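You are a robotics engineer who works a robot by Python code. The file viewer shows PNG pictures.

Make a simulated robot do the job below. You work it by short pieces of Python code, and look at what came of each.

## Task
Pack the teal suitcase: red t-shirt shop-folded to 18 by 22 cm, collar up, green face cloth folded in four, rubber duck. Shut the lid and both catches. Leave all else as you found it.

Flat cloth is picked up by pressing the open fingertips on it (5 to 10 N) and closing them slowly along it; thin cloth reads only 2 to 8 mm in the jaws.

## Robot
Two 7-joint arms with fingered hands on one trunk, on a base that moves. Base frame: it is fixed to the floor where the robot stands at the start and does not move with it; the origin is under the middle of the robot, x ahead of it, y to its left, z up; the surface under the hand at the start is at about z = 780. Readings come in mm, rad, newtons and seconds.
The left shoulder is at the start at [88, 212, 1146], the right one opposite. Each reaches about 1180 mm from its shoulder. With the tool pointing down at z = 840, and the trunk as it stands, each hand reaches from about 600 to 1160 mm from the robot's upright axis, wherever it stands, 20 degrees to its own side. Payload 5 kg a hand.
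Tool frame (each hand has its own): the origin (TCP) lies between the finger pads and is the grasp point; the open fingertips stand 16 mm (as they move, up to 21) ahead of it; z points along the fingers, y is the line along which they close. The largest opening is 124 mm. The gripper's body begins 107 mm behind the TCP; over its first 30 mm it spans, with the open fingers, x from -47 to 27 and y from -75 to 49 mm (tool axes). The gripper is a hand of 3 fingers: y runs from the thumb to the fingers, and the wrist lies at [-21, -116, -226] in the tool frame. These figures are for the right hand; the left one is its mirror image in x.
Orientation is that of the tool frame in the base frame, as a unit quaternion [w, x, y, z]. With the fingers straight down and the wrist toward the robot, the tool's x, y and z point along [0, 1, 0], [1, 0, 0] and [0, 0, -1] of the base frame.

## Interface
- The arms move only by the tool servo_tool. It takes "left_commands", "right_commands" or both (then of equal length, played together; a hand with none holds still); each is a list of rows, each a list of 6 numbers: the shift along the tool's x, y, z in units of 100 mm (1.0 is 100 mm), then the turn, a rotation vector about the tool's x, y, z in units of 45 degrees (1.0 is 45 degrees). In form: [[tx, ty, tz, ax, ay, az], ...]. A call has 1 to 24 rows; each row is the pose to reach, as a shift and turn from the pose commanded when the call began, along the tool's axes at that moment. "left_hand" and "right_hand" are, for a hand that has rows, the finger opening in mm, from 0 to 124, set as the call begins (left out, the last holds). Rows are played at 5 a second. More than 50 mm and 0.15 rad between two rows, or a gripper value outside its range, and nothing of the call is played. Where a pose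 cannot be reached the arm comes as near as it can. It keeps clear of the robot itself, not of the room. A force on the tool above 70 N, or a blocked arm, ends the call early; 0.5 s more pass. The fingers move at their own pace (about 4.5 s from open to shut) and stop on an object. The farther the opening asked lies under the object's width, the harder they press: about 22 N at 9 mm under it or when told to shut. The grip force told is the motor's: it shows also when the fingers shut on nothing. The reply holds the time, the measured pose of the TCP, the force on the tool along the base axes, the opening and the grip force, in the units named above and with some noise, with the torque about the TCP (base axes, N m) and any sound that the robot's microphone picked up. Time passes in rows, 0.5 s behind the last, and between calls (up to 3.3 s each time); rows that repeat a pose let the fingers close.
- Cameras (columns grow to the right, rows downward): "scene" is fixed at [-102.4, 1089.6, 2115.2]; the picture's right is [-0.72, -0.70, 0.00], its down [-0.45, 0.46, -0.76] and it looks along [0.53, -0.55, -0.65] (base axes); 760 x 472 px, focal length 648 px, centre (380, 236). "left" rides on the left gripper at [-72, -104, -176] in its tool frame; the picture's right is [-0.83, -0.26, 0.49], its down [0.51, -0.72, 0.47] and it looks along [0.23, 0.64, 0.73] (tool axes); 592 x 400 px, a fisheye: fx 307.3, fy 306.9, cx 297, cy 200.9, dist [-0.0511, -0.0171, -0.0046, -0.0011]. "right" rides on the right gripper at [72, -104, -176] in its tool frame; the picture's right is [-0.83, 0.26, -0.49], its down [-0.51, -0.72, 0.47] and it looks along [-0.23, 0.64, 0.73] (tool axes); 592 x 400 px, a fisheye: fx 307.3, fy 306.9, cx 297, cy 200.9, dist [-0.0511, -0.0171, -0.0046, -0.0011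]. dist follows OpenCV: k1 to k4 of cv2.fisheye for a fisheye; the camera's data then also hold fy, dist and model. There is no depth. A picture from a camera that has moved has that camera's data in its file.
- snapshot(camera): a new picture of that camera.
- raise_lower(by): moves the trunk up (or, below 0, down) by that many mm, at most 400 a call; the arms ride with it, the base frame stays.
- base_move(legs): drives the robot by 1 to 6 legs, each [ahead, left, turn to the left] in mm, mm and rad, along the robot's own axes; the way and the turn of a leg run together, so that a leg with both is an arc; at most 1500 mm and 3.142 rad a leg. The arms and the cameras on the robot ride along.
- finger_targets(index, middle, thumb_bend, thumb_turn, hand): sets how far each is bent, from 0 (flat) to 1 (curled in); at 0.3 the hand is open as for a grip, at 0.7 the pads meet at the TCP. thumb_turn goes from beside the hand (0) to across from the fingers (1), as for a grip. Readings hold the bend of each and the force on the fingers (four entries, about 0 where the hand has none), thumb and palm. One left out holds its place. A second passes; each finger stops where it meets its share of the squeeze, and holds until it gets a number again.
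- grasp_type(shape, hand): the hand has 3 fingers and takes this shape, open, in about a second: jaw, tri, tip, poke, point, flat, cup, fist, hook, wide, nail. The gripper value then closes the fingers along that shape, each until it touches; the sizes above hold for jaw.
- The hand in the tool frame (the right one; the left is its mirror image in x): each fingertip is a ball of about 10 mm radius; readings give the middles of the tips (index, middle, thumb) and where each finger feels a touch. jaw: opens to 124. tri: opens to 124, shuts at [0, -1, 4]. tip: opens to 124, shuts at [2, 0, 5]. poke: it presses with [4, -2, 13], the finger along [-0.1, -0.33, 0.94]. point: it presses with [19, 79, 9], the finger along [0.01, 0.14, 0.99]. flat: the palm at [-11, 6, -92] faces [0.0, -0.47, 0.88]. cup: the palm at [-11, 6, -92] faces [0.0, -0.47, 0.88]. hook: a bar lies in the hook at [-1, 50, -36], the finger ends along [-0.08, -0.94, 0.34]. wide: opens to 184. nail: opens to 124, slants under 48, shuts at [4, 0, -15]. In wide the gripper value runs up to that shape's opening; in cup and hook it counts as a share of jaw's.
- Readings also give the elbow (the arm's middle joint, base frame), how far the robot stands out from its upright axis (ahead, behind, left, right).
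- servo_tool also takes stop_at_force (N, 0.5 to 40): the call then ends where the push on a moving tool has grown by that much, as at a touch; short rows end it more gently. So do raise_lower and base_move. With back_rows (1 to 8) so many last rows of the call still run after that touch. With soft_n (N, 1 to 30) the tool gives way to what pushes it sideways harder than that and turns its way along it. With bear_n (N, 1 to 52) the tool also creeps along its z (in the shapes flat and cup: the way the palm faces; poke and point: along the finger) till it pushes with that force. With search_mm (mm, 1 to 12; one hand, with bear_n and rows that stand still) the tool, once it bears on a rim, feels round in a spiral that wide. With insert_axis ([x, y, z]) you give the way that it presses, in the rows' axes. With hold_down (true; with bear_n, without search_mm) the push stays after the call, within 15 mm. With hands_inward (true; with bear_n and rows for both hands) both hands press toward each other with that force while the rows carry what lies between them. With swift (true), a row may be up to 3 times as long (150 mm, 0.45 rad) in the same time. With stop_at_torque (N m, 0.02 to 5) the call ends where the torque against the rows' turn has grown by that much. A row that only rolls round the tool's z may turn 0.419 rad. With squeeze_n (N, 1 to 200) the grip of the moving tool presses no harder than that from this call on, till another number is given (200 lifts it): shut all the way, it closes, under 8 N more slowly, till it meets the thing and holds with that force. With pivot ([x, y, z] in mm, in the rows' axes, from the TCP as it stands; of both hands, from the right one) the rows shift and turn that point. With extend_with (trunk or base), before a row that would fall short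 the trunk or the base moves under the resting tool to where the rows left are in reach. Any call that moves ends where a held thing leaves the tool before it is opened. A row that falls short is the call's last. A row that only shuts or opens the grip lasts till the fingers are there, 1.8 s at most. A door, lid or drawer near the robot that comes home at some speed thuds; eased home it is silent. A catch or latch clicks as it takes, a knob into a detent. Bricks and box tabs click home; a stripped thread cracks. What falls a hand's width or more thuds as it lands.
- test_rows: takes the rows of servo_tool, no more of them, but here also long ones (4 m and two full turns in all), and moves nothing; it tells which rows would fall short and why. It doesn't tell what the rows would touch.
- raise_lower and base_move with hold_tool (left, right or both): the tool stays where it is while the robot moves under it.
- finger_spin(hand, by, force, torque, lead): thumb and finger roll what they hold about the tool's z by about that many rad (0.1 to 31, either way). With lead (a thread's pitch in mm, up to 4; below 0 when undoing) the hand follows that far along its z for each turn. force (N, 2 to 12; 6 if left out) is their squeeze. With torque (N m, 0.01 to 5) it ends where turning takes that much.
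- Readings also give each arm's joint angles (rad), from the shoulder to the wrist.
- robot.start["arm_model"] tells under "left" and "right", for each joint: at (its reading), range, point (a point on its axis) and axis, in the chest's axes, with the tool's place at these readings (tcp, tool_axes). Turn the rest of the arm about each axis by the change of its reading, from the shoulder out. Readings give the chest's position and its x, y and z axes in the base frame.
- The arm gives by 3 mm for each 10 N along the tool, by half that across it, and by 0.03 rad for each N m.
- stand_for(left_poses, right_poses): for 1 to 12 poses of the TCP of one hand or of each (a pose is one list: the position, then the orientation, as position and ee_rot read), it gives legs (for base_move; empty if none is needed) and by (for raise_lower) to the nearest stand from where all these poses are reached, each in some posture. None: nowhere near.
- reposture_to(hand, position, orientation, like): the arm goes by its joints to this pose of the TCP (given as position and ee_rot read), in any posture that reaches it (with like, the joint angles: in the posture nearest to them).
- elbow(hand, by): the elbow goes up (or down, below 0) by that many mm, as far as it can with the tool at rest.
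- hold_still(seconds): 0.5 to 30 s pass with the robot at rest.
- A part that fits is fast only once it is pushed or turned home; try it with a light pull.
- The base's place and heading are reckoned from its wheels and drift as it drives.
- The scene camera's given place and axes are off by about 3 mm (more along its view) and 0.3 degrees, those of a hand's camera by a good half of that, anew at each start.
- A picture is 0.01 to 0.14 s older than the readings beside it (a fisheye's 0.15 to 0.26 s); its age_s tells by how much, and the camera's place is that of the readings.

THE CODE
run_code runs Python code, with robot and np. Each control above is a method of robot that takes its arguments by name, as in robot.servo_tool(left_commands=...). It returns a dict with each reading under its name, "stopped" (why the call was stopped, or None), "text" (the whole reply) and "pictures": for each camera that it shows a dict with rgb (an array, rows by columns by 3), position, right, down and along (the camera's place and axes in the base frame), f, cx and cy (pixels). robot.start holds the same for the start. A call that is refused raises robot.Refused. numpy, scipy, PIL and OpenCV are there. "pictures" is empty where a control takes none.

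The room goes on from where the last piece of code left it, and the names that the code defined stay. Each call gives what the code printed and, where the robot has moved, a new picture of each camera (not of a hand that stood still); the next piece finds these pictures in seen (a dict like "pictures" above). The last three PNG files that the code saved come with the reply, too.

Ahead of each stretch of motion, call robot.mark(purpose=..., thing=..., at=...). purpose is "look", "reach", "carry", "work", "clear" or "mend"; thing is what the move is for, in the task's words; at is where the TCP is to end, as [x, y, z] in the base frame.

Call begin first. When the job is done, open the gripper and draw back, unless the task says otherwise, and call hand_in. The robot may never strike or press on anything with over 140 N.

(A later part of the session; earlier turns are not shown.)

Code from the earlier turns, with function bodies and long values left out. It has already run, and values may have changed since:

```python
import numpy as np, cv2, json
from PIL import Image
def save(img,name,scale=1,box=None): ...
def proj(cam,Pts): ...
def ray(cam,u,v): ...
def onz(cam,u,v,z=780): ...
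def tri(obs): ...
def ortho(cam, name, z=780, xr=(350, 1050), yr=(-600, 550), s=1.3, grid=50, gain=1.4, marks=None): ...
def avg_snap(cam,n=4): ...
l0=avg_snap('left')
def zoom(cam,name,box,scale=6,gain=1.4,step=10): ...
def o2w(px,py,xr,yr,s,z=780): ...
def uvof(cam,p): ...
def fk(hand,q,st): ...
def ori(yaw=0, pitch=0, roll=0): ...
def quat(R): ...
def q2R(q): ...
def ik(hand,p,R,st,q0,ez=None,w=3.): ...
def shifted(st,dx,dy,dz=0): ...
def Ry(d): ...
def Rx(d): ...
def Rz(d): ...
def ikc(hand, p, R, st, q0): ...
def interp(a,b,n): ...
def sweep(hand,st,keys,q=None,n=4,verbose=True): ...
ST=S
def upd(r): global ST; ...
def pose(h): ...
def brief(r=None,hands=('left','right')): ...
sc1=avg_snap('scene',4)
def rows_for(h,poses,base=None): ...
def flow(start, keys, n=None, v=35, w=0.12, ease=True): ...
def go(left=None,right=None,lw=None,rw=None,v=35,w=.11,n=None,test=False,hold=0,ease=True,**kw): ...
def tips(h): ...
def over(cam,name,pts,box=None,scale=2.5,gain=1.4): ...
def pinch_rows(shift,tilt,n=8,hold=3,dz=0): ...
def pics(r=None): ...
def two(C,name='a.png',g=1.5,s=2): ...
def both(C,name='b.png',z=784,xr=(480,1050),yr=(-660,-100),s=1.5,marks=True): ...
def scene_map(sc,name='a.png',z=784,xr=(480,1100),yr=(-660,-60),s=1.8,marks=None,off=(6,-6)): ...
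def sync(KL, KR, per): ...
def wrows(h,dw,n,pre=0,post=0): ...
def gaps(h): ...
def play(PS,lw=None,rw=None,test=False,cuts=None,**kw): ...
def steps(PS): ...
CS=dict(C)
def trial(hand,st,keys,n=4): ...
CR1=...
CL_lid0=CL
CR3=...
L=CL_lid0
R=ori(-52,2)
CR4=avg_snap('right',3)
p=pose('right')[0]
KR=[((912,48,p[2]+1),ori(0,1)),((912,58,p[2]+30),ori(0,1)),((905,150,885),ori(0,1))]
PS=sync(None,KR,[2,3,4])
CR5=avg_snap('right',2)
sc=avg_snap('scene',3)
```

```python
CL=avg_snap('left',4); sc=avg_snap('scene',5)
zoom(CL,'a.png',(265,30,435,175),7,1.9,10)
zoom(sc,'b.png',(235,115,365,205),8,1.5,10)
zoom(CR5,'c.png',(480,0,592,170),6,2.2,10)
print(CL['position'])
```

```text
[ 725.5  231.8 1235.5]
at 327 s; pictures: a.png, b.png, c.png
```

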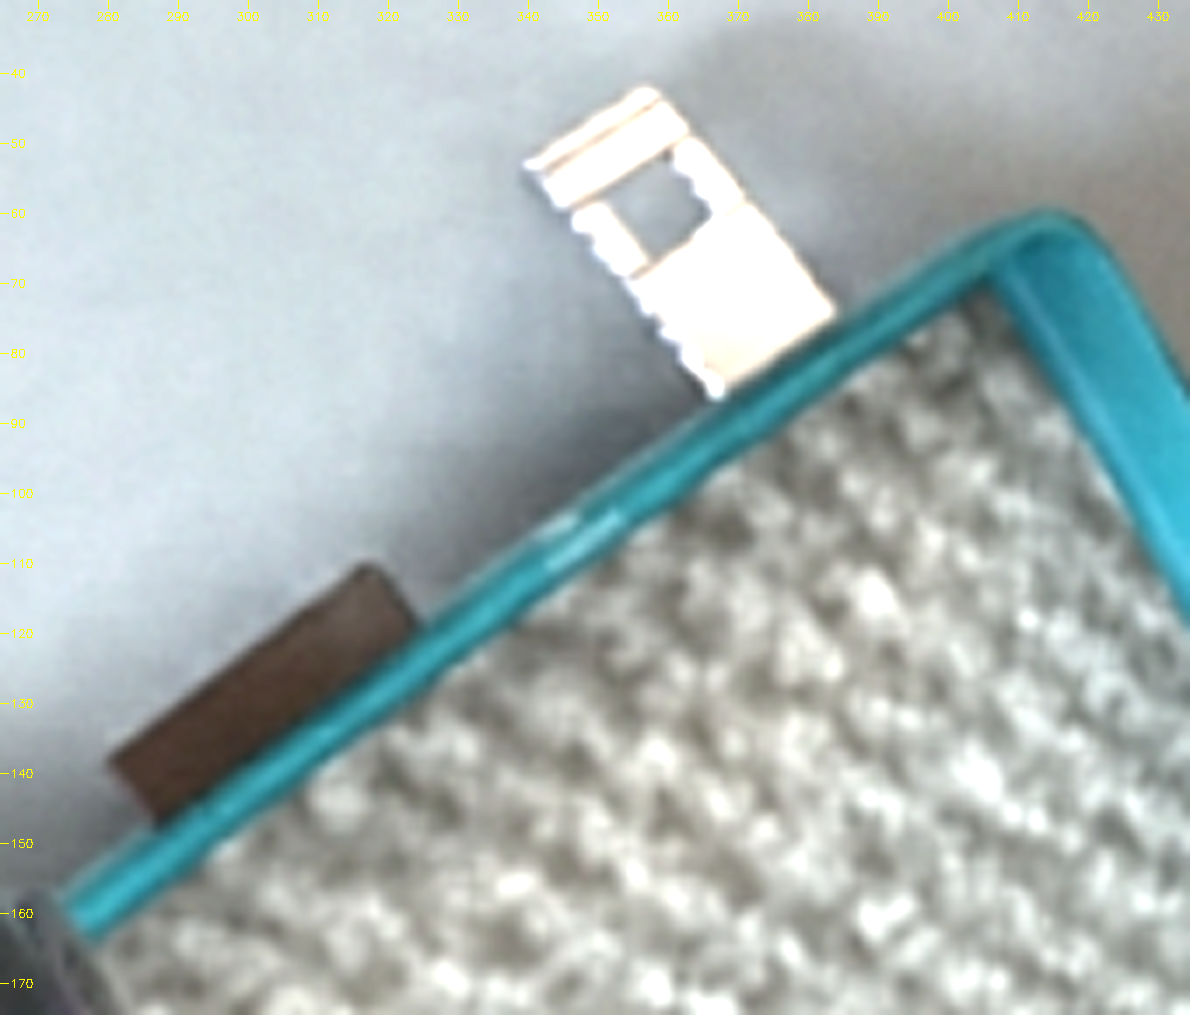

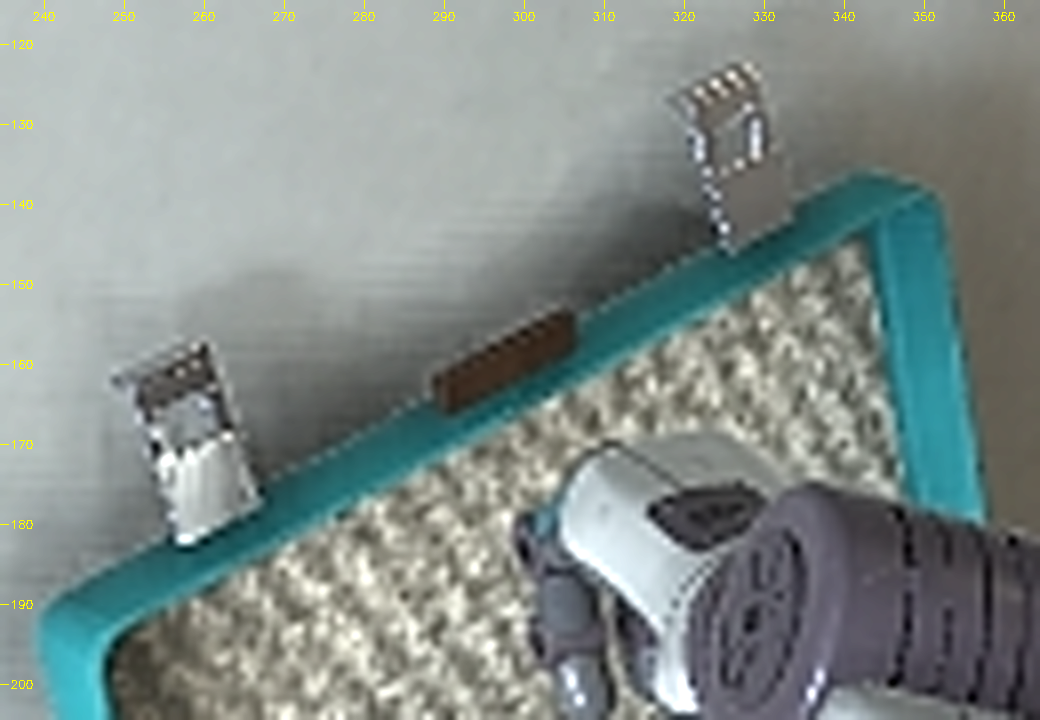

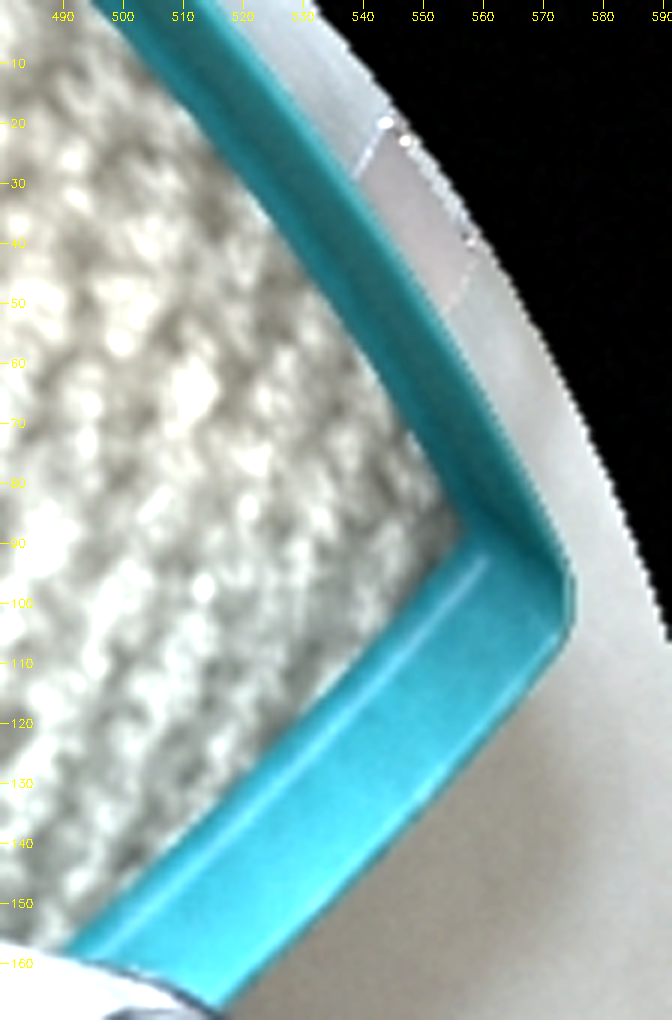

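```python
pts={'tab TL':((280,139),(288.5,161.5)),'tab TR':((317,110),(305.5,153)),'tab BL':((287,147.5),(290.6,166.5)),'tab BR':((324.5,119),(307,158.3)),
'flap hinge L':((367,86.5),(326,146)),'flap hinge R':((383.5,74),(333.5,141.5)),'flap tip L':((342,56),(320.3,127.8)),'flap tip R':((358,42.5),(328.3,122.3)),'window low L':((357,67),(324,136.5))}
for k,(a,b) in pts.items(): print(k,tri([(CL,*a),(sc,*b)]))
# hinge barrel (right one): left cam, right cam views, scene
print('hinge R ends',tri([(CL_lid0,455.5,239.5),(sc1,343,228)]),tri([(CL_lid0,471.5,224),(sc1,352,222.5)]))
print('hinge R right cam',tri([(CR4,215.5,128),(sc1,343,228)]),tri([(CR4,250.5,132),(sc1,352,222.5)]))
print(l0['position'])
zoom(l0,'a.png',(330,140,560,300),5,2.0,20)
print('studs',tri([(l0,351,273),(sc1,354,318.5)]),tri([(l0,527,160),(sc1,414.5,272.5)]))
```

```text
tab TL (array([1103.1,  200.1, 1132.3]), array([2.3, 2.3]))
tab TR (array([1100.3,  140.3, 1133.9]), array([3.3, 3.3]))
tab BL (array([1096.1,  200.1, 1119.5]), array([2.4, 2.4]))
tab BR (array([1095.9,  140. , 1118.9]), array([3.8, 3.8]))
flap hinge L (array([1102.7,   61.2, 1119.5]), array([3.9, 3.9]))
flap hinge R (array([1103.8,   28.9, 1120.2]), array([5.5, 5.5]))
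flap tip L (array([1120.8,   61.7, 1171.7]), array([4.4, 4.4]))
flap tip R (array([1120.7,   29.3, 1176.1]), array([5.5, 5.5]))
window low L (array([1109.4,   58. , 1148.1]), array([6.2, 6.2]))
hinge R ends (array([1042.7,   64.2,  845. ]), array([4.7, 4.7])) (array([1048.7,   19. ,  836.8]), array([5.5, 5.5]))
hinge R right cam (array([1026.8,   82.8,  865.2]), array([3.2, 3.2])) (array([1038.1,   35.4,  854.8]), array([1.5, 1.5]))
[ 617.2  237.3 1144.4]
studs (array([753.1, 300.8, 844.8]), array([2.6, 2.6])) (array([744.4,  68.5, 862.2]), array([4.7, 4.7]))
at 327 s; pictures: a.png
```

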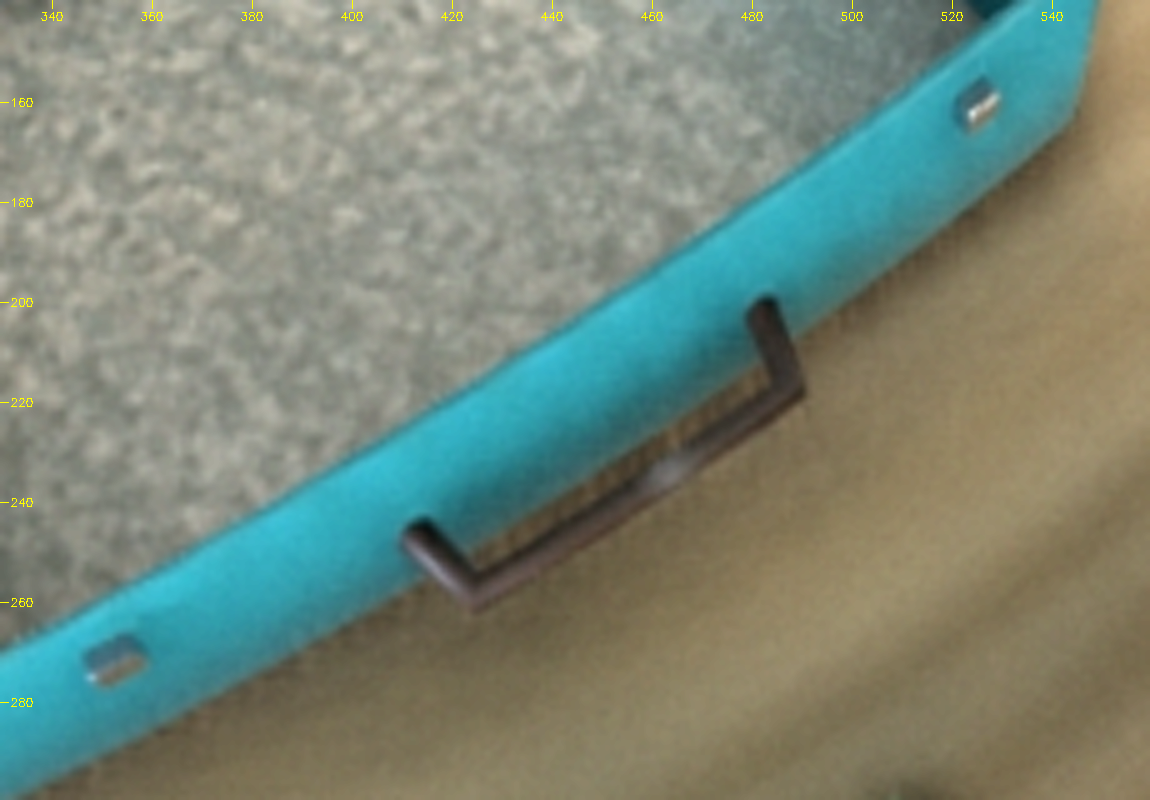

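```python
Image.fromarray(np.clip(cv2.resize(CL_lid0['rgb'],None,fx=2.4,fy=2.4,interpolation=cv2.INTER_CUBIC)*1.9,0,255).astype(np.uint8)).save('a.png')
zoom(l0,'b.png',(130,0,580,320),3,1.9,20)
print(CL_lid0['position'],CL['position'],l0['position'],CS['left']['position'])
zoom(CS['left'],'c.png',(30,30,300,260),4,2.2,20)
```

```text
[ 725.3  232.4 1235.4] [ 725.5  231.8 1235.5] [ 617.2  237.3 1144.4] [ 845.5  418.  1142.1]
at 327 s; pictures: a.png, b.png, c.png
```

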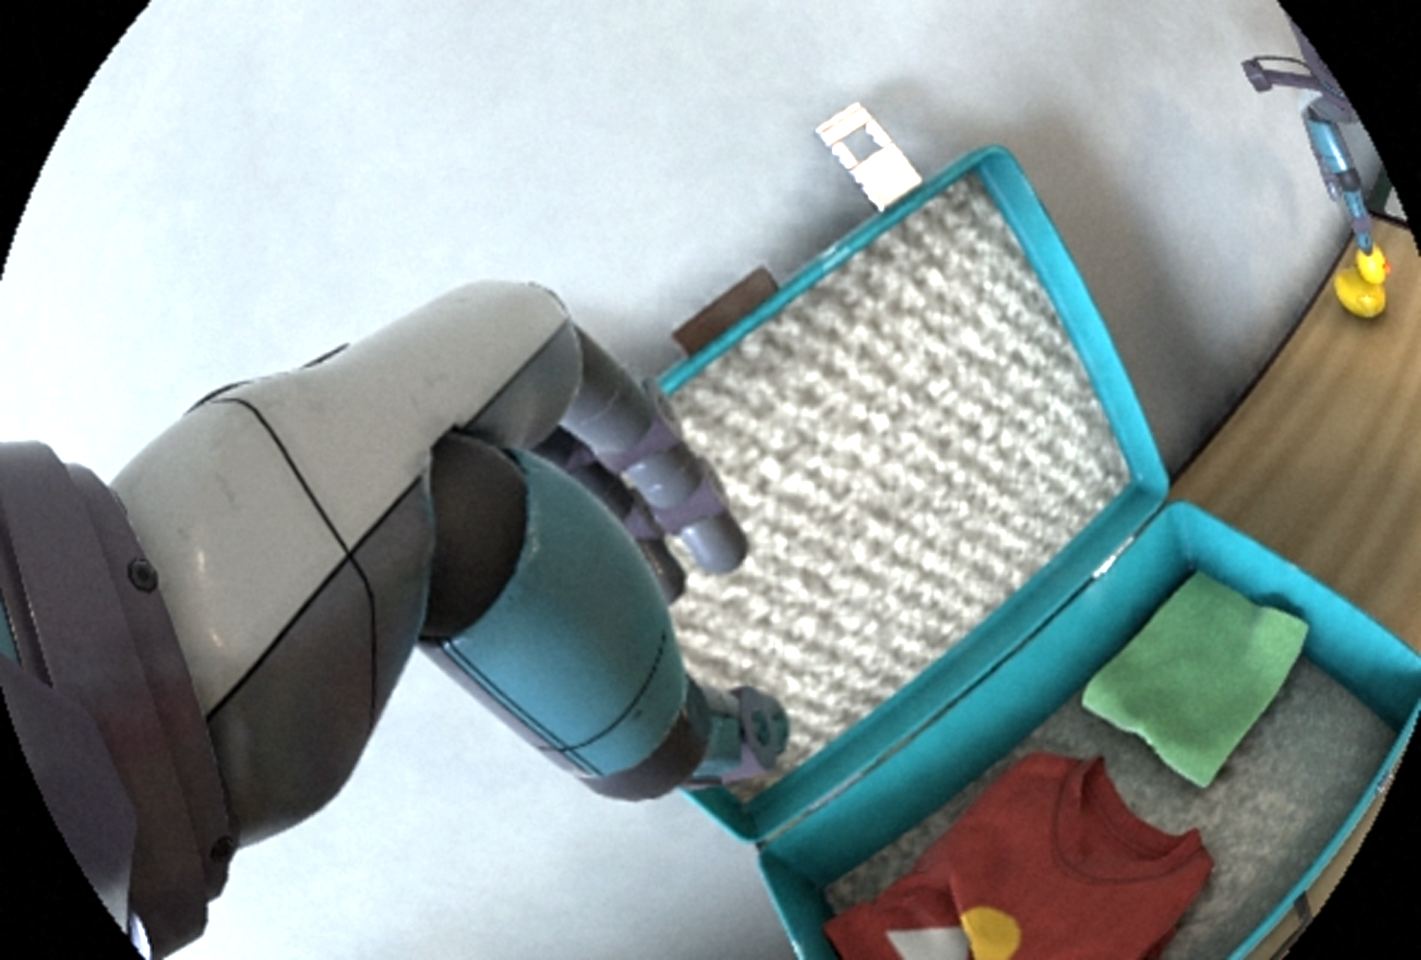

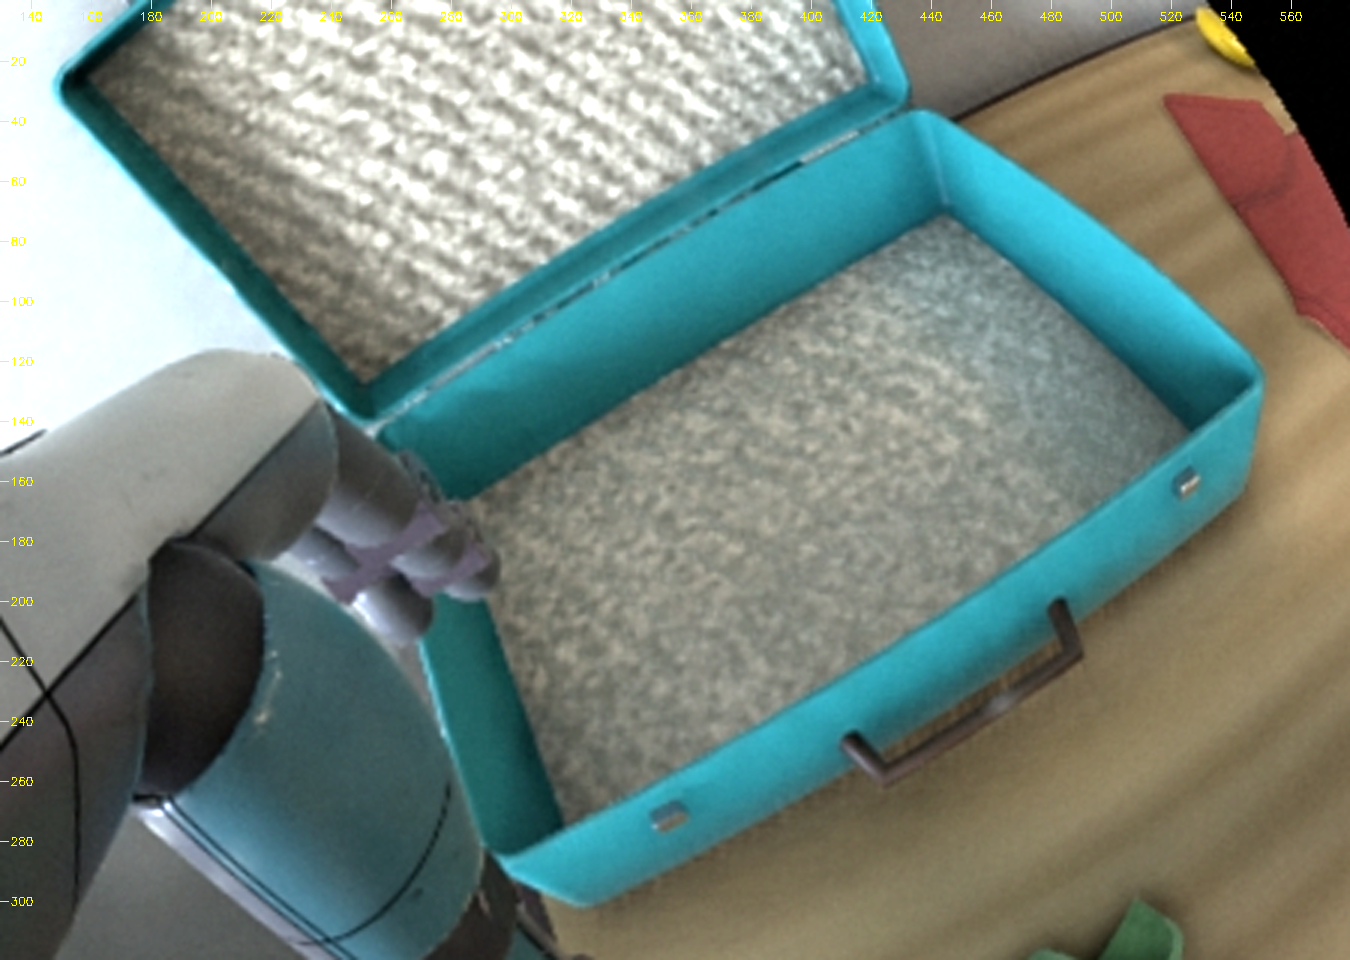

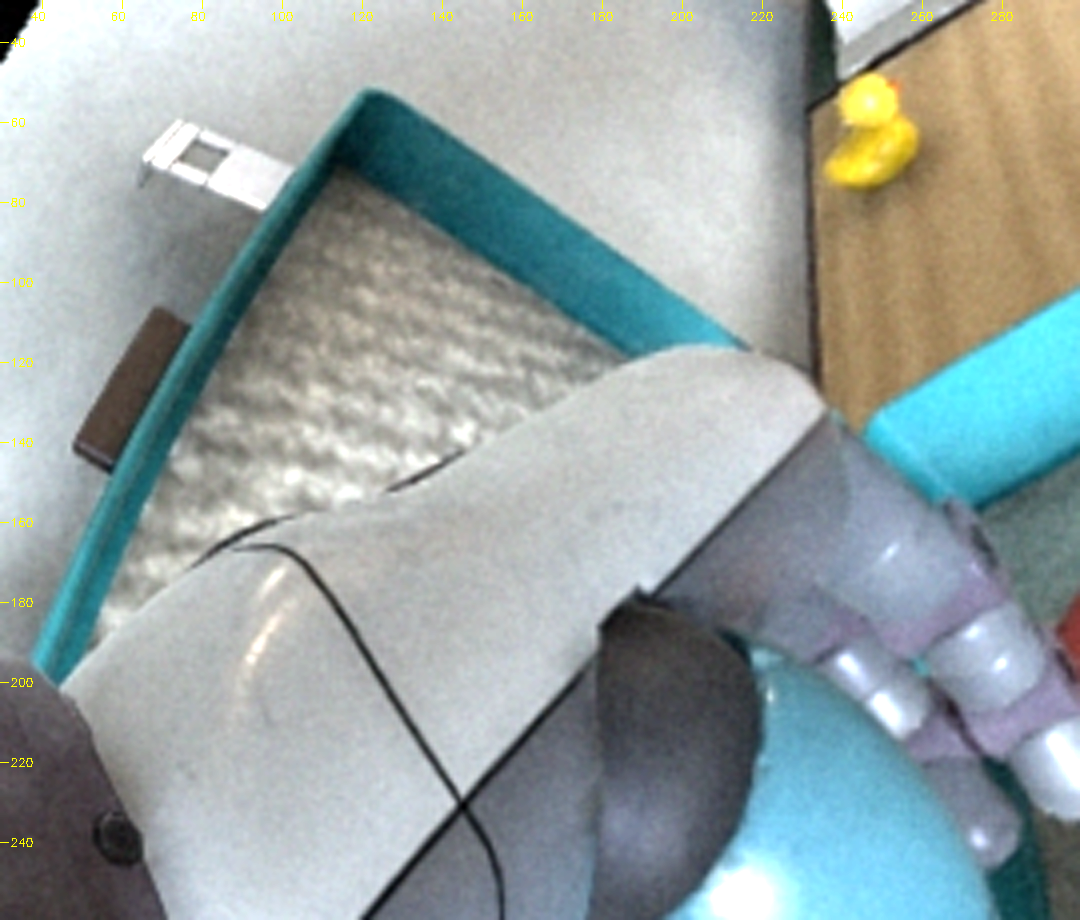

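```python
A=CS['left']
pts={'tab TL':((280,139),(49.5,140.5)),'tab TR':((317,110),(69,106.5)),
'flap tip L':((342,56),(66.5,69.5)),'flap tip R':((358,42.5),(75,59.5)),'window low L':((357,67),(82,72)),'window low R':((366,60),(85.5,66.5)),'lid corner':((414.5,60),(122.5,52.5))}
for k,(a,b) in pts.items(): print(k,tri([(CL,*a),(A,*b)]))
print('hinge barrel R',tri([(CL_lid0,455.5,239.5),(l0,397,54.5)]),tri([(CL_lid0,471.5,224),(l0,418,42.5)]))
print('hinge barrel L',tri([(CL_lid0,335,338),(l0,273.5,129.5)]))
print('back corner rim',tri([(CL_lid0,491,210),(l0,437,37)]))
for z in (860,865,870): print(z,np.round(onz(CL_lid0,455.5,239.5,z)),np.round(onz(l0,397,54.5,z)),np.round(onz(l0,420,224,z)),np.round(onz(l0,301,286,z)),np.round(onz(l0,549,124,z)))
print('front wall foot',[np.round(onz(l0,u,v,778)) for u,v in((323,301),(400,260),(500,196),(543,164))])
print('wall foot',[np.round(onz(CL_lid0,u,v,778)) for u,v in((490,200),(520,162),(550,122))],[np.round(onz(A,u,v,778)) for u,v in((232,60),(233,110))])
def onx(cam,u,v,x):
    p=np.array(onz(cam,u,v,0.)); c=cam['position']; d=p-c; return c+d*(x-c[0])/d[0]
for x in (750,755): print(x,'studs',onx(l0,352,274,x).round(),onx(l0,527,161,x).round(),'handle roots',onx(l0,413,246,x).round(),onx(l0,482,202,x).round())
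```

```text
tab TL (array([1079.3,  200.2, 1138.8]), array([1.7, 1.7]))
tab TR (array([1077.6,  142.9, 1140.2]), array([2., 2.]))
flap tip L (array([1094.6,   69.1, 1177.9]), array([0., 0.]))
flap tip R (array([1096.6,   35.8, 1180.4]), array([1.4, 1.4]))
window low L (array([1085.6,   62.8, 1155.1]), array([1.2, 1.2]))
window low R (array([1087. ,   45. , 1156.4]), array([0.8, 0.8]))
lid corner (array([1062.4,  -11.1, 1124.1]), array([2.6, 2.6]))
hinge barrel R (array([1026.8,   72.7,  857.7]), array([2.9, 2.9])) (array([1021.4,   32. ,  862.8]), array([0.7, 0.7]))
hinge barrel L (array([1034.5,  320.2,  851.7]), array([1.4, 1.4]))
back corner rim (array([1010. ,   -6.5,  863.7]), array([2.2, 2.2]))
860 [1025.   71.  860.] [1023.   77.  860.] [753. 211. 860.] [757. 353. 860.] [761.  -6. 860.]
865 [1021.   73.  865.] [1016.   80.  865.] [750. 211. 865.] [755. 351. 865.] [758.  -2. 865.]
870 [1017.   75.  870.] [1009.   83.  870.] [748. 212. 870.] [752. 349. 870.] [756.   2. 870.]
front wall foot [array([762., 364., 778.]), array([762., 249., 778.]), array([761.,  87., 778.]), array([758.,  -6., 778.])]
wall foot [array([1096.,  -86.,  778.]), array([1100., -224.,  778.]), array([1094., -419.,  778.])] [array([1092., -627.,  778.]), array([1097., -279.,  778.])]
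750 studs [750. 300. 842.] [750.  53. 841.] handle roots [750. 227. 826.] [750. 130. 824.]
755 studs [755. 302. 830.] [755.  46. 830.] handle roots [755. 227. 814.] [755. 126. 812.]
at 327 s; pictures: none, as the robot has not moved
```

```python
B=CS['right']
zoom(B,'a.png',(280,0,380,190),5,2.4,10)
zoom(sc,'b.png',(130,330,290,472),6,2.2,20)
zoom(CR1,'c.png',(0,180,320,340),4,2.4,20)
```

```text
at 327 s; pictures: a.png, b.png, c.png
```

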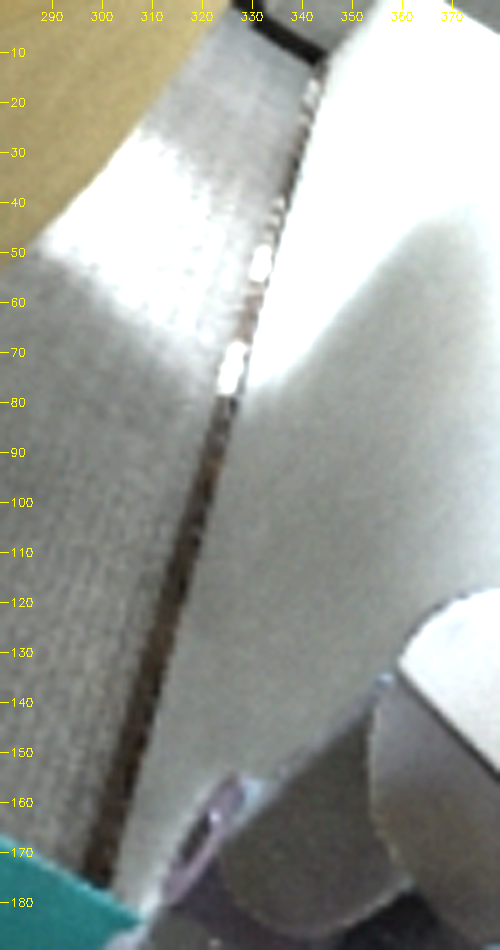

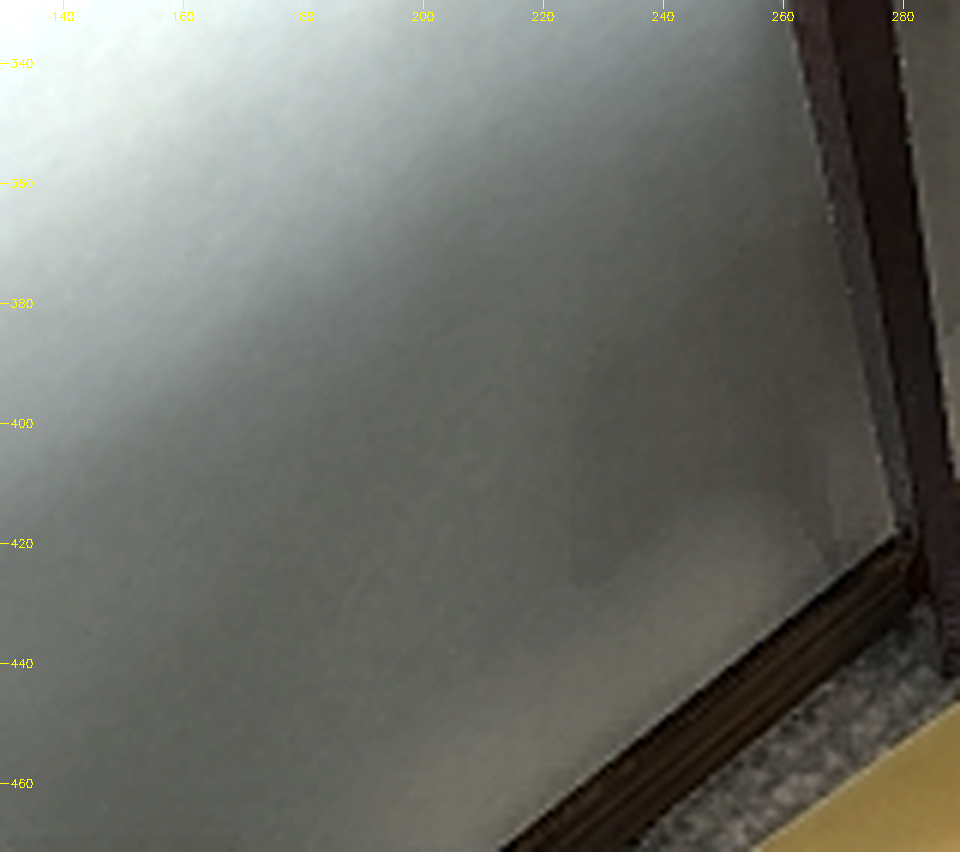

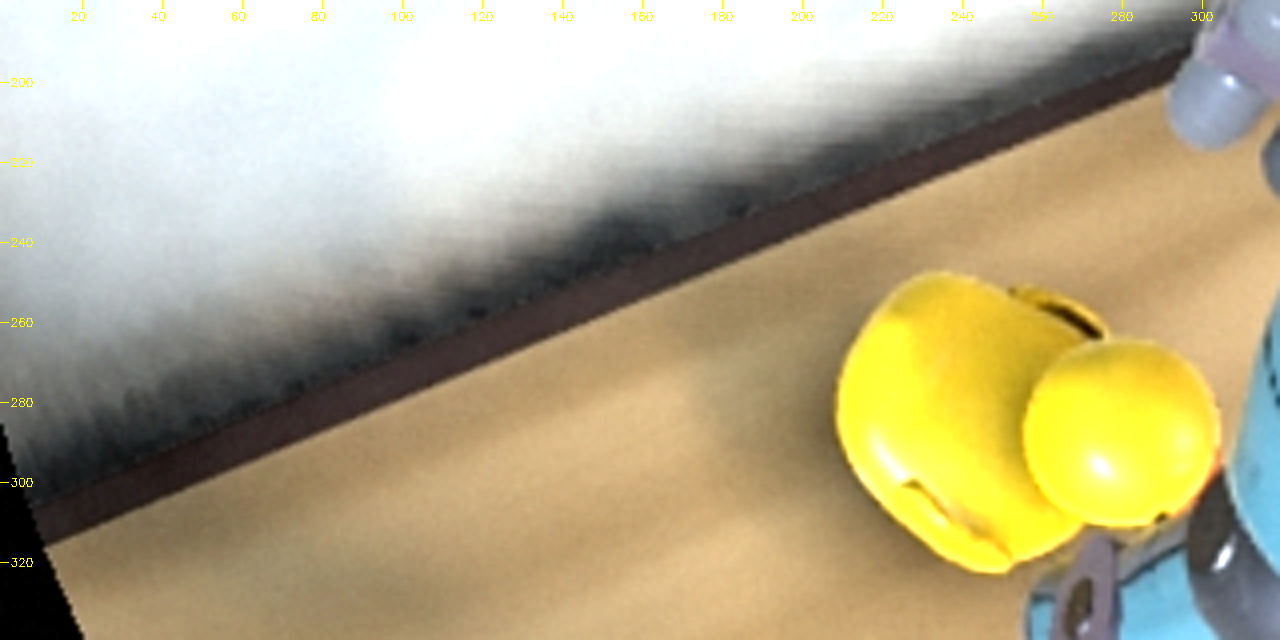

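```python
print([np.round(onz(B,u,v,0)) for u,v in((296,172),(306,135),(315,103))],[np.round(onz(sc,u,v,0)) for u,v in((236,470),(260,451),(280,434))])
for z in (60,80,100): print(z,[np.round(onz(B,u,v,z)) for u,v in((302.5,172),(312,135),(320,103))],[np.round(onz(sc,u,v,z)) for u,v in((214,470),(250,441),(279,418))])
print('table back edge',[np.round(onz(CR1,u,v,780)) for u,v in((20,301),(150,247),(280,197))],'leg foot',np.round(onz(sc,288,443,0)))
print(ST['left_fingertips'],ST['left_width'])
```

```text
[array([1108., 1243.,    0.]), array([1105., 1568.,    0.]), array([1103., 1947.,    0.])] [array([1110.,  570.,    0.]), array([1108.,  464.,    0.]), array([1111.,  369.,    0.])]
60 [array([1121., 1207.,   60.]), array([1120., 1521.,   60.]), array([1117., 1885.,   60.])] [array([1130.,  637.,   60.]), array([1131.,  482.,   60.]), array([1131.,  350.,   60.])]
80 [array([1114., 1186.,   80.]), array([1112., 1495.,   80.]), array([1109., 1852.,   80.])] [array([1118.,  642.,   80.]), array([1119.,  488.,   80.]), array([1119.,  357.,   80.])]
100 [array([1106., 1166.,  100.]), array([1105., 1469.,  100.]), array([1101., 1819.,  100.])] [array([1106.,  646.,  100.]), array([1107.,  494.,  100.]), array([1107.,  364.,  100.])]
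table back edge [array([1108., -168.,  780.]), array([1108., -339.,  780.]), array([1106., -522.,  780.])] leg foot [1060.  373.    0.]
[[-9.4, 30.0, 4.8], [16.2, 29.8, 5.1], [0.4, -30.5, 4.3]] 39.1
at 327 s; pictures: none, as the robot has not moved
```

```python
robot.mark(purpose='work',thing='red t-shirt',at=[888,274,835])
KL=[((965,215,1148),ori(-7,32)),((1035,169,1162),ori(0,40))]
KR=[((897,225,884),ori(0,1)),((888,276,866),ori(0,1))]
PS=sync(KL,KR,[4,4]); steps(PS); t=play(PS,test=True)
if t.startswith('every'):
    r=play(PS,lw=46,rw=46)
    r=go(right=[((888,276,822),ori(0,1))],n=4,stop_at_force=5); print(tips('right').round())
    p=pose('right')[0]
    robot.mark(purpose='clear',thing='red t-shirt',at=[650,-40,945])
    KR=[((888,268,p[2]-1),ori(0,1)),((884,262,p[2]+35),ori(0,2)),((810,170,935),ori(6,8)),((650,-40,945),ori(15,25))]
    PS=sync(None,KR,[2,3,4,7]); steps(PS); r=play(PS,cuts=[0,9,16],rw=None) if False else None
    r=play({'right':PS['right'][:9]}); CR6=robot.snapshot(camera='right')['pictures']['right']
    ortho(CR6,'b.png',z=805,xr=(740,1040),yr=(-30,390),s=2.6,gain=2.2)
    CL2=avg_snap('left',3); zoom(CL2,'a.png',(200,120,440,340),4,1.8,20)
```

```text
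left 8 max step 23 mm 0.056 rad
right 8 max step 21 mm 0.001 rad
8 every row is in reach
left fingertips at the last pose, as now bent (base frame): [[1061.0, 160.0, 1177.0], [1061.0, 185.0, 1177.0], [1014.0, 169.0, 1139.0]]
right fingertips at the last pose, as now bent (base frame): [[908.0, 284.0, 861.0], [909.0, 260.0, 861.0], [868.0, 276.0, 862.0]]
t 330.1 stopped None base [101.8, -24.2, -0.002]
  left [1035.2, 168.7, 1160.8] z [ 0.64 -0.   -0.77] y [0.77 0.   0.64] F [0.7, 0.3, 0.2] w 44.6 g 0.1 elb [507.1, 461.9, 1070.1] q [ 1.41  0.66 -0.75  1.78  0.21 -1.06  0.84]
  right [888.9, 276.2, 866.0] z [ 0.02  0.01 -1.  ] y [ 1.   -0.01  0.02] F [-0.1, 0.1, 0.0] w 44.5 g 0.1 elb [629.1, -159.7, 1161.1] q [ 1.78 -0.08 -1.67  1.22  0.72 -1.3   1.48]
t 332.6 stopped None base [101.8, -24.2, -0.002]
  right [888.1, 275.2, 821.6] z [ 0.02 -0.   -1.  ] y [ 1.   -0.    0.02] F [0.3, -0.1, 1.1] w 45.2 g 0.0 elb [617.0, -154.9, 1120.9] q [ 1.69 -0.09 -1.64  1.17  0.63 -1.29  1.45]
[[919. 283. 817.]
 [921. 259. 817.]
 [854. 274. 818.]]
right 16 max step 43 mm 0.048 rad
t 335.5 stopped None base [101.8, -24.2, -0.002]
  right [810.4, 169.8, 935.6] z [ 0.14  0.01 -0.99] y [0.99 0.1  0.14] F [0.2, 0.0, 0.0] w 45.0 g 0.0 elb [632.9, -306.9, 1175.9] q [ 1.81  0.22 -1.63  1.78  0.58 -1.46  1.54]
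at 336 s; pictures: scene, right, left, b.png, a.png
```

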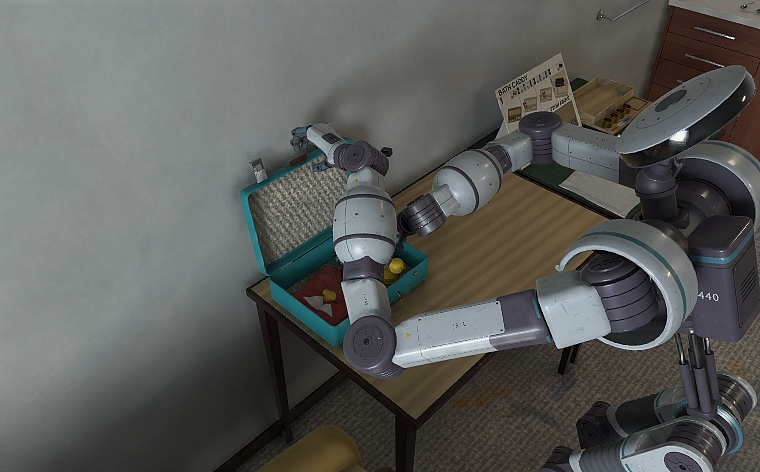

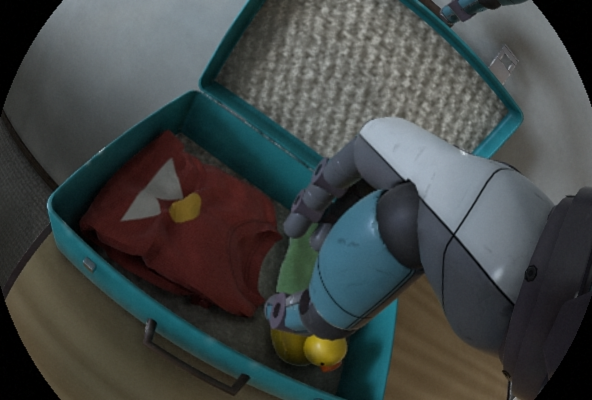

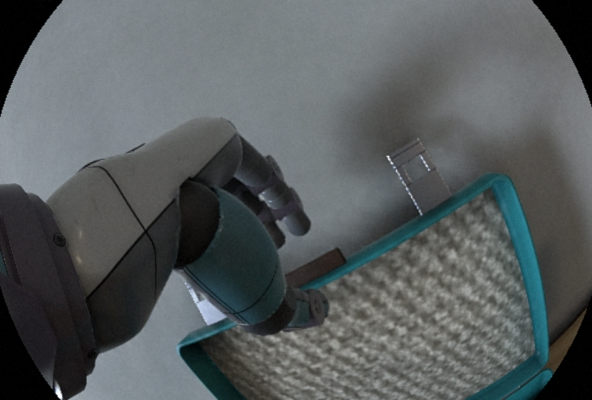

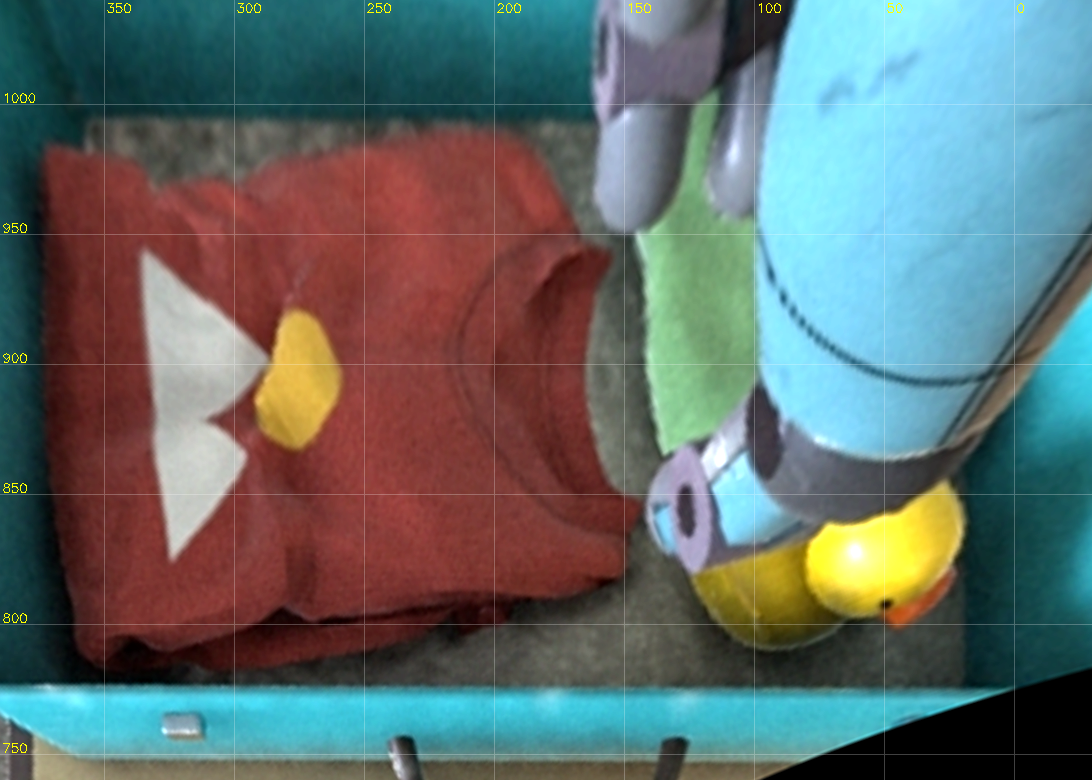

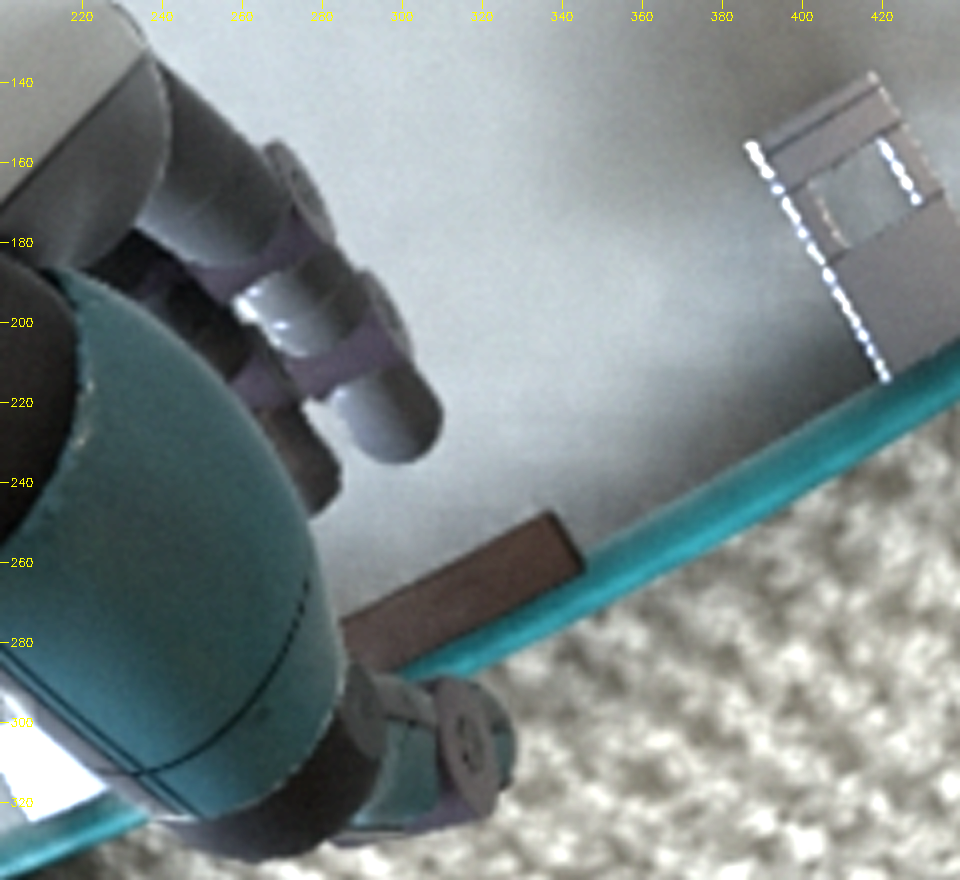

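```python
print('tab TR',tri([(CL,317,110),(CL2,337,247.5)]),tri([(A,69,106.5),(CL2,337,247.5)]),tri([(A,69,106.5),(CL2,337,247.5),(CL,317,110)]))
print('tab BR',tri([(CL,324.5,119),(CL2,345.5,261)]))
print('flap hinge L',tri([(CL,367,86.5),(CL2,421.5,215)]),'tip',tri([(CL,342,56),(CL2,390,160),(A,66.5,69.5)]))
print('lid corner',tri([(CL,414.5,60),(CL2,499,174),(A,122.5,52.5)]))
print(CL2['position'], tips('left').round(1))
# own finger joints (index, near face) in the tool frame
p,R=pose('left')
def ontool(cam,u,v,x):
    q=np.array(onz(cam,u,v,0.)); c=cam['position']; d=q-c
    if d@cam['along']<0: d=-d
    ct=R.T@(c-p); dt=R.T@d; return (ct+dt*(x-ct[0])/dt[0]).round()
for n,(u,v),x in(('tip',(298,223),-9),('DIP',(295,197),-19),('PIP',(274,167),-19),('thumb IP',(316,307),-11)): print(n,ontool(CL2,u,v,x))
```

```text
tab TR (array([1072.8,  144.8, 1143.6]), array([0.1, 0.1])) (array([1075.9,  145.1, 1140.4]), array([2.1, 2.1])) (array([1076. ,  144.6, 1141.2]), array([2.8, 1.7, 1.6]))
tab BR (array([1069.7,  144.3, 1130.3]), array([0.6, 0.6]))
flap hinge L (array([1072.5,   71.9, 1131. ]), array([0.3, 0.3])) tip (array([1093.4,   70.5, 1178.3]), array([0.8, 1. , 0.6]))
lid corner (array([1060.3,   -6.2, 1125.9]), array([2.5, 3.6, 4.1]))
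[ 843.2   96.9 1229.9] [[1063.4  160.2 1177.9]
 [1063.6  185.1 1178.5]
 [1012.4  168.5 1135.4]]
tip [-9. 38.  9.]
DIP [-19.  49.  -7.]
PIP [-19.  65. -30.]
thumb IP [-11. -41. -16.]
at 336 s; pictures: none, as the robot has not moved
```

```python
robot.mark(purpose='reach',thing='suitcase lid',at=[1064,172,1119])
KL=[((1052,171,1156),ori(0,40)),((1064,172,1138),ori(0,40))]
KR=[((725,65,950),ori(10,16)),((645,-45,945),ori(15,25))]
PS=sync(KL,KR,[4,4]); steps(PS); r=play(PS,rw=0)
r=go(left=[((1064,172,1115),ori(0,40))],n=3,stop_at_force=2); print(tips('left').round(1),r.get('left_touch'))
CL3=avg_snap('left',2); zoom(CL3,'a.png',(220,160,400,340),5,1.8,20)
```

```text
left 8 max step 6 mm 0.001 rad
right 8 max step 34 mm 0.045 rad
t 338.3 stopped None base [101.8, -24.2, -0.002]
  left [1063.1, 171.2, 1138.6] z [ 0.64 -0.   -0.77] y [0.77 0.   0.64] F [0.6, 0.2, 0.5] w 44.6 g 0.1 elb [512.9, 450.0, 1064.0] q [ 1.41  0.63 -0.76  1.69  0.19 -1.    0.84]
  right [645.1, -45.1, 943.7] z [ 0.41  0.11 -0.91] y [0.87 0.24 0.42] F [-0.2, 0.1, 0.3] w 0.0 g 3.0 elb [516.0, -552.0, 1171.0] q [ 1.76  0.79 -1.86  2.51  0.   -1.46  1.66]
t 340.4 stopped None base [101.8, -24.2, -0.002]
  left [1064.5, 172.5, 1114.8] z [ 0.65  0.   -0.76] y [ 0.76 -0.    0.65] F [-0.1, 0.1, -0.2] w 44.6 g 0.1 elb [506.0, 449.1, 1052.1] q [ 1.38  0.63 -0.76  1.69  0.15 -0.96  0.85]
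[[1092.4  163.7 1132.2]
 [1092.6  188.6 1132.9]
 [1041.7  172.2 1089.5]] None
at 340 s; pictures: scene, right, left, a.png
```

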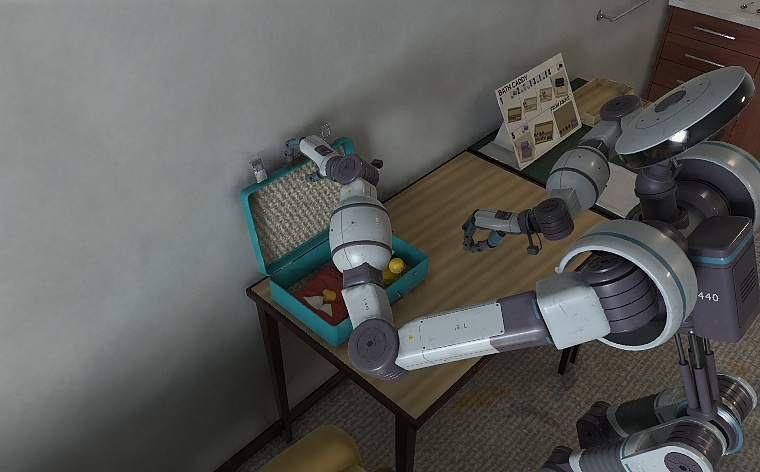

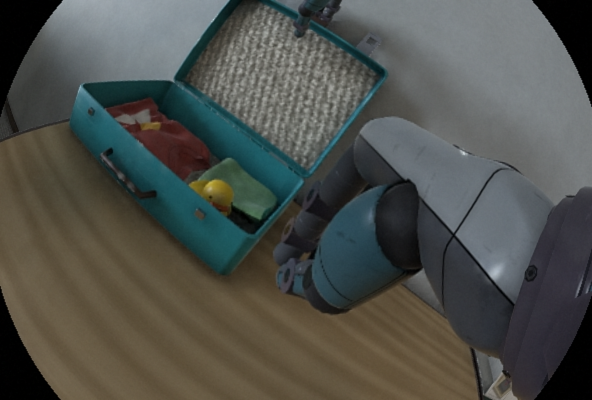

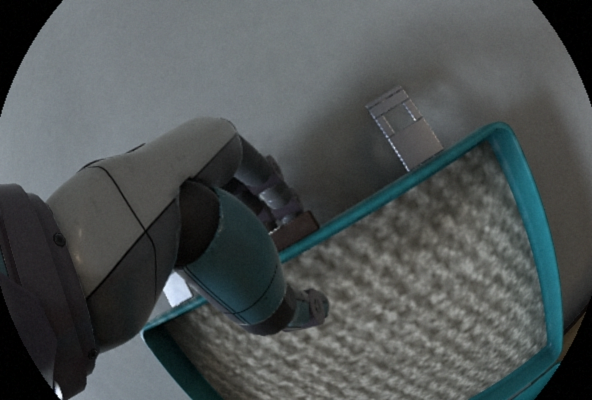

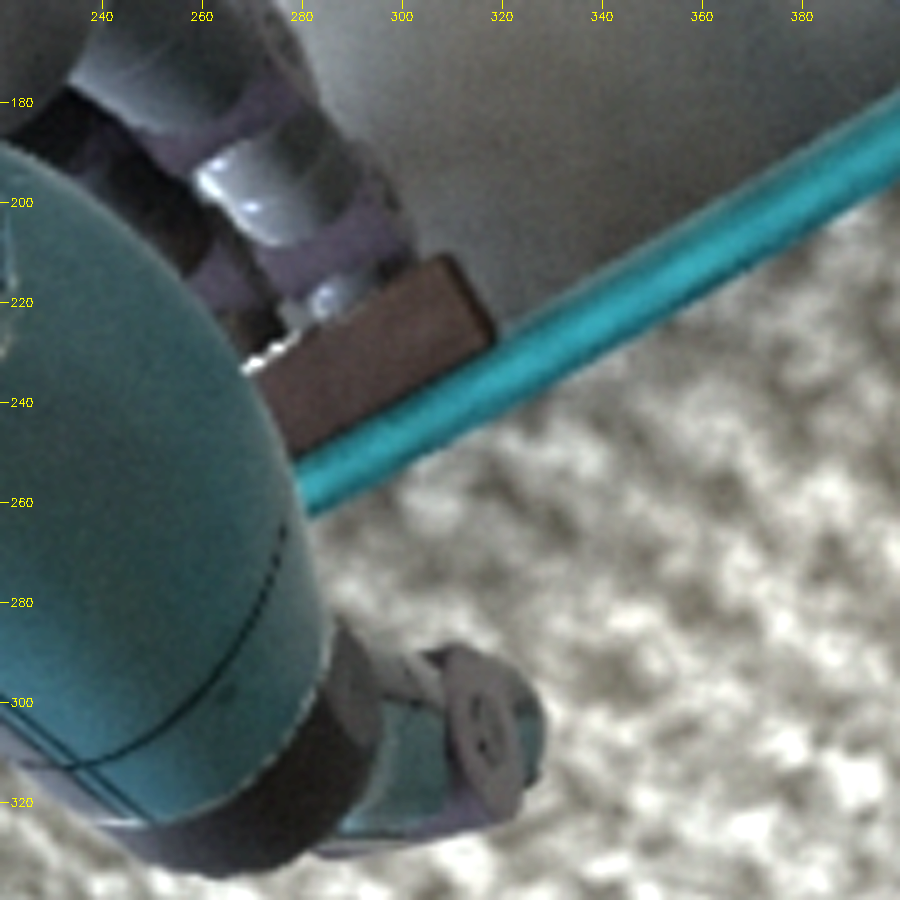

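```python
print('TR',tri([(CL2,337,247.5),(CL3,309,210.5)]),tri([(CL,317,110),(CL3,309,210.5)]))
print('BR',tri([(CL2,345.5,261),(CL3,319,227)]),tri([(CL,324.5,119),(CL3,319,227)]))
print('corner',tri([(CL2,499,174),(CL3,500,123)]))
CR7=avg_snap('right',3); zoom(CR7,'a.png',(60,0,400,290),4,2.2,20); print(CR7['position'])
zoom(CL3,'b.png',(470,270,592,400),6,2.2,10)
def overlay(cam,segs,name,box,scale=4,gain=2):
    im=zoom(cam,None,box,scale,gain,20)
    for a,b in segs:
        P=np.linspace(a,b,30); uv=proj(cam,P); uv=((uv-np.array(box[:2])+.5)*scale).astype(np.int32)
        cv2.polylines(im,[uv],False,(255,0,0),1)
    Image.fromarray(im).save(name)
print('front rim in CL (left, this stand)',[np.round(onz(CL_lid0,u,v,z)) for z in (863,868) for u,v in((548,367),(570,327))])
zoom(CL_lid0,'c.png',(490,260,592,400),6,2.2,10)
```

```text
TR (array([1080.9,  146.5, 1140.7]), array([0., 0.])) (array([1073.2,  144.7, 1142.8]), array([0.5, 0.5]))
BR (array([1077.4,  146.1, 1127.5]), array([0.1, 0.1])) (array([1068.7,  144.3, 1129.9]), array([0.1, 0.1]))
corner (array([1067.4,   -7.3, 1125. ]), array([1., 1.]))
[ 462.6  -20.4 1059.2]
front rim in CL (left, this stand) [array([747., 125., 863.]), array([757.,  69., 863.]), array([746., 127., 868.]), array([757.,  72., 868.])]
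at 340 s; pictures: a.png, b.png, c.png
```

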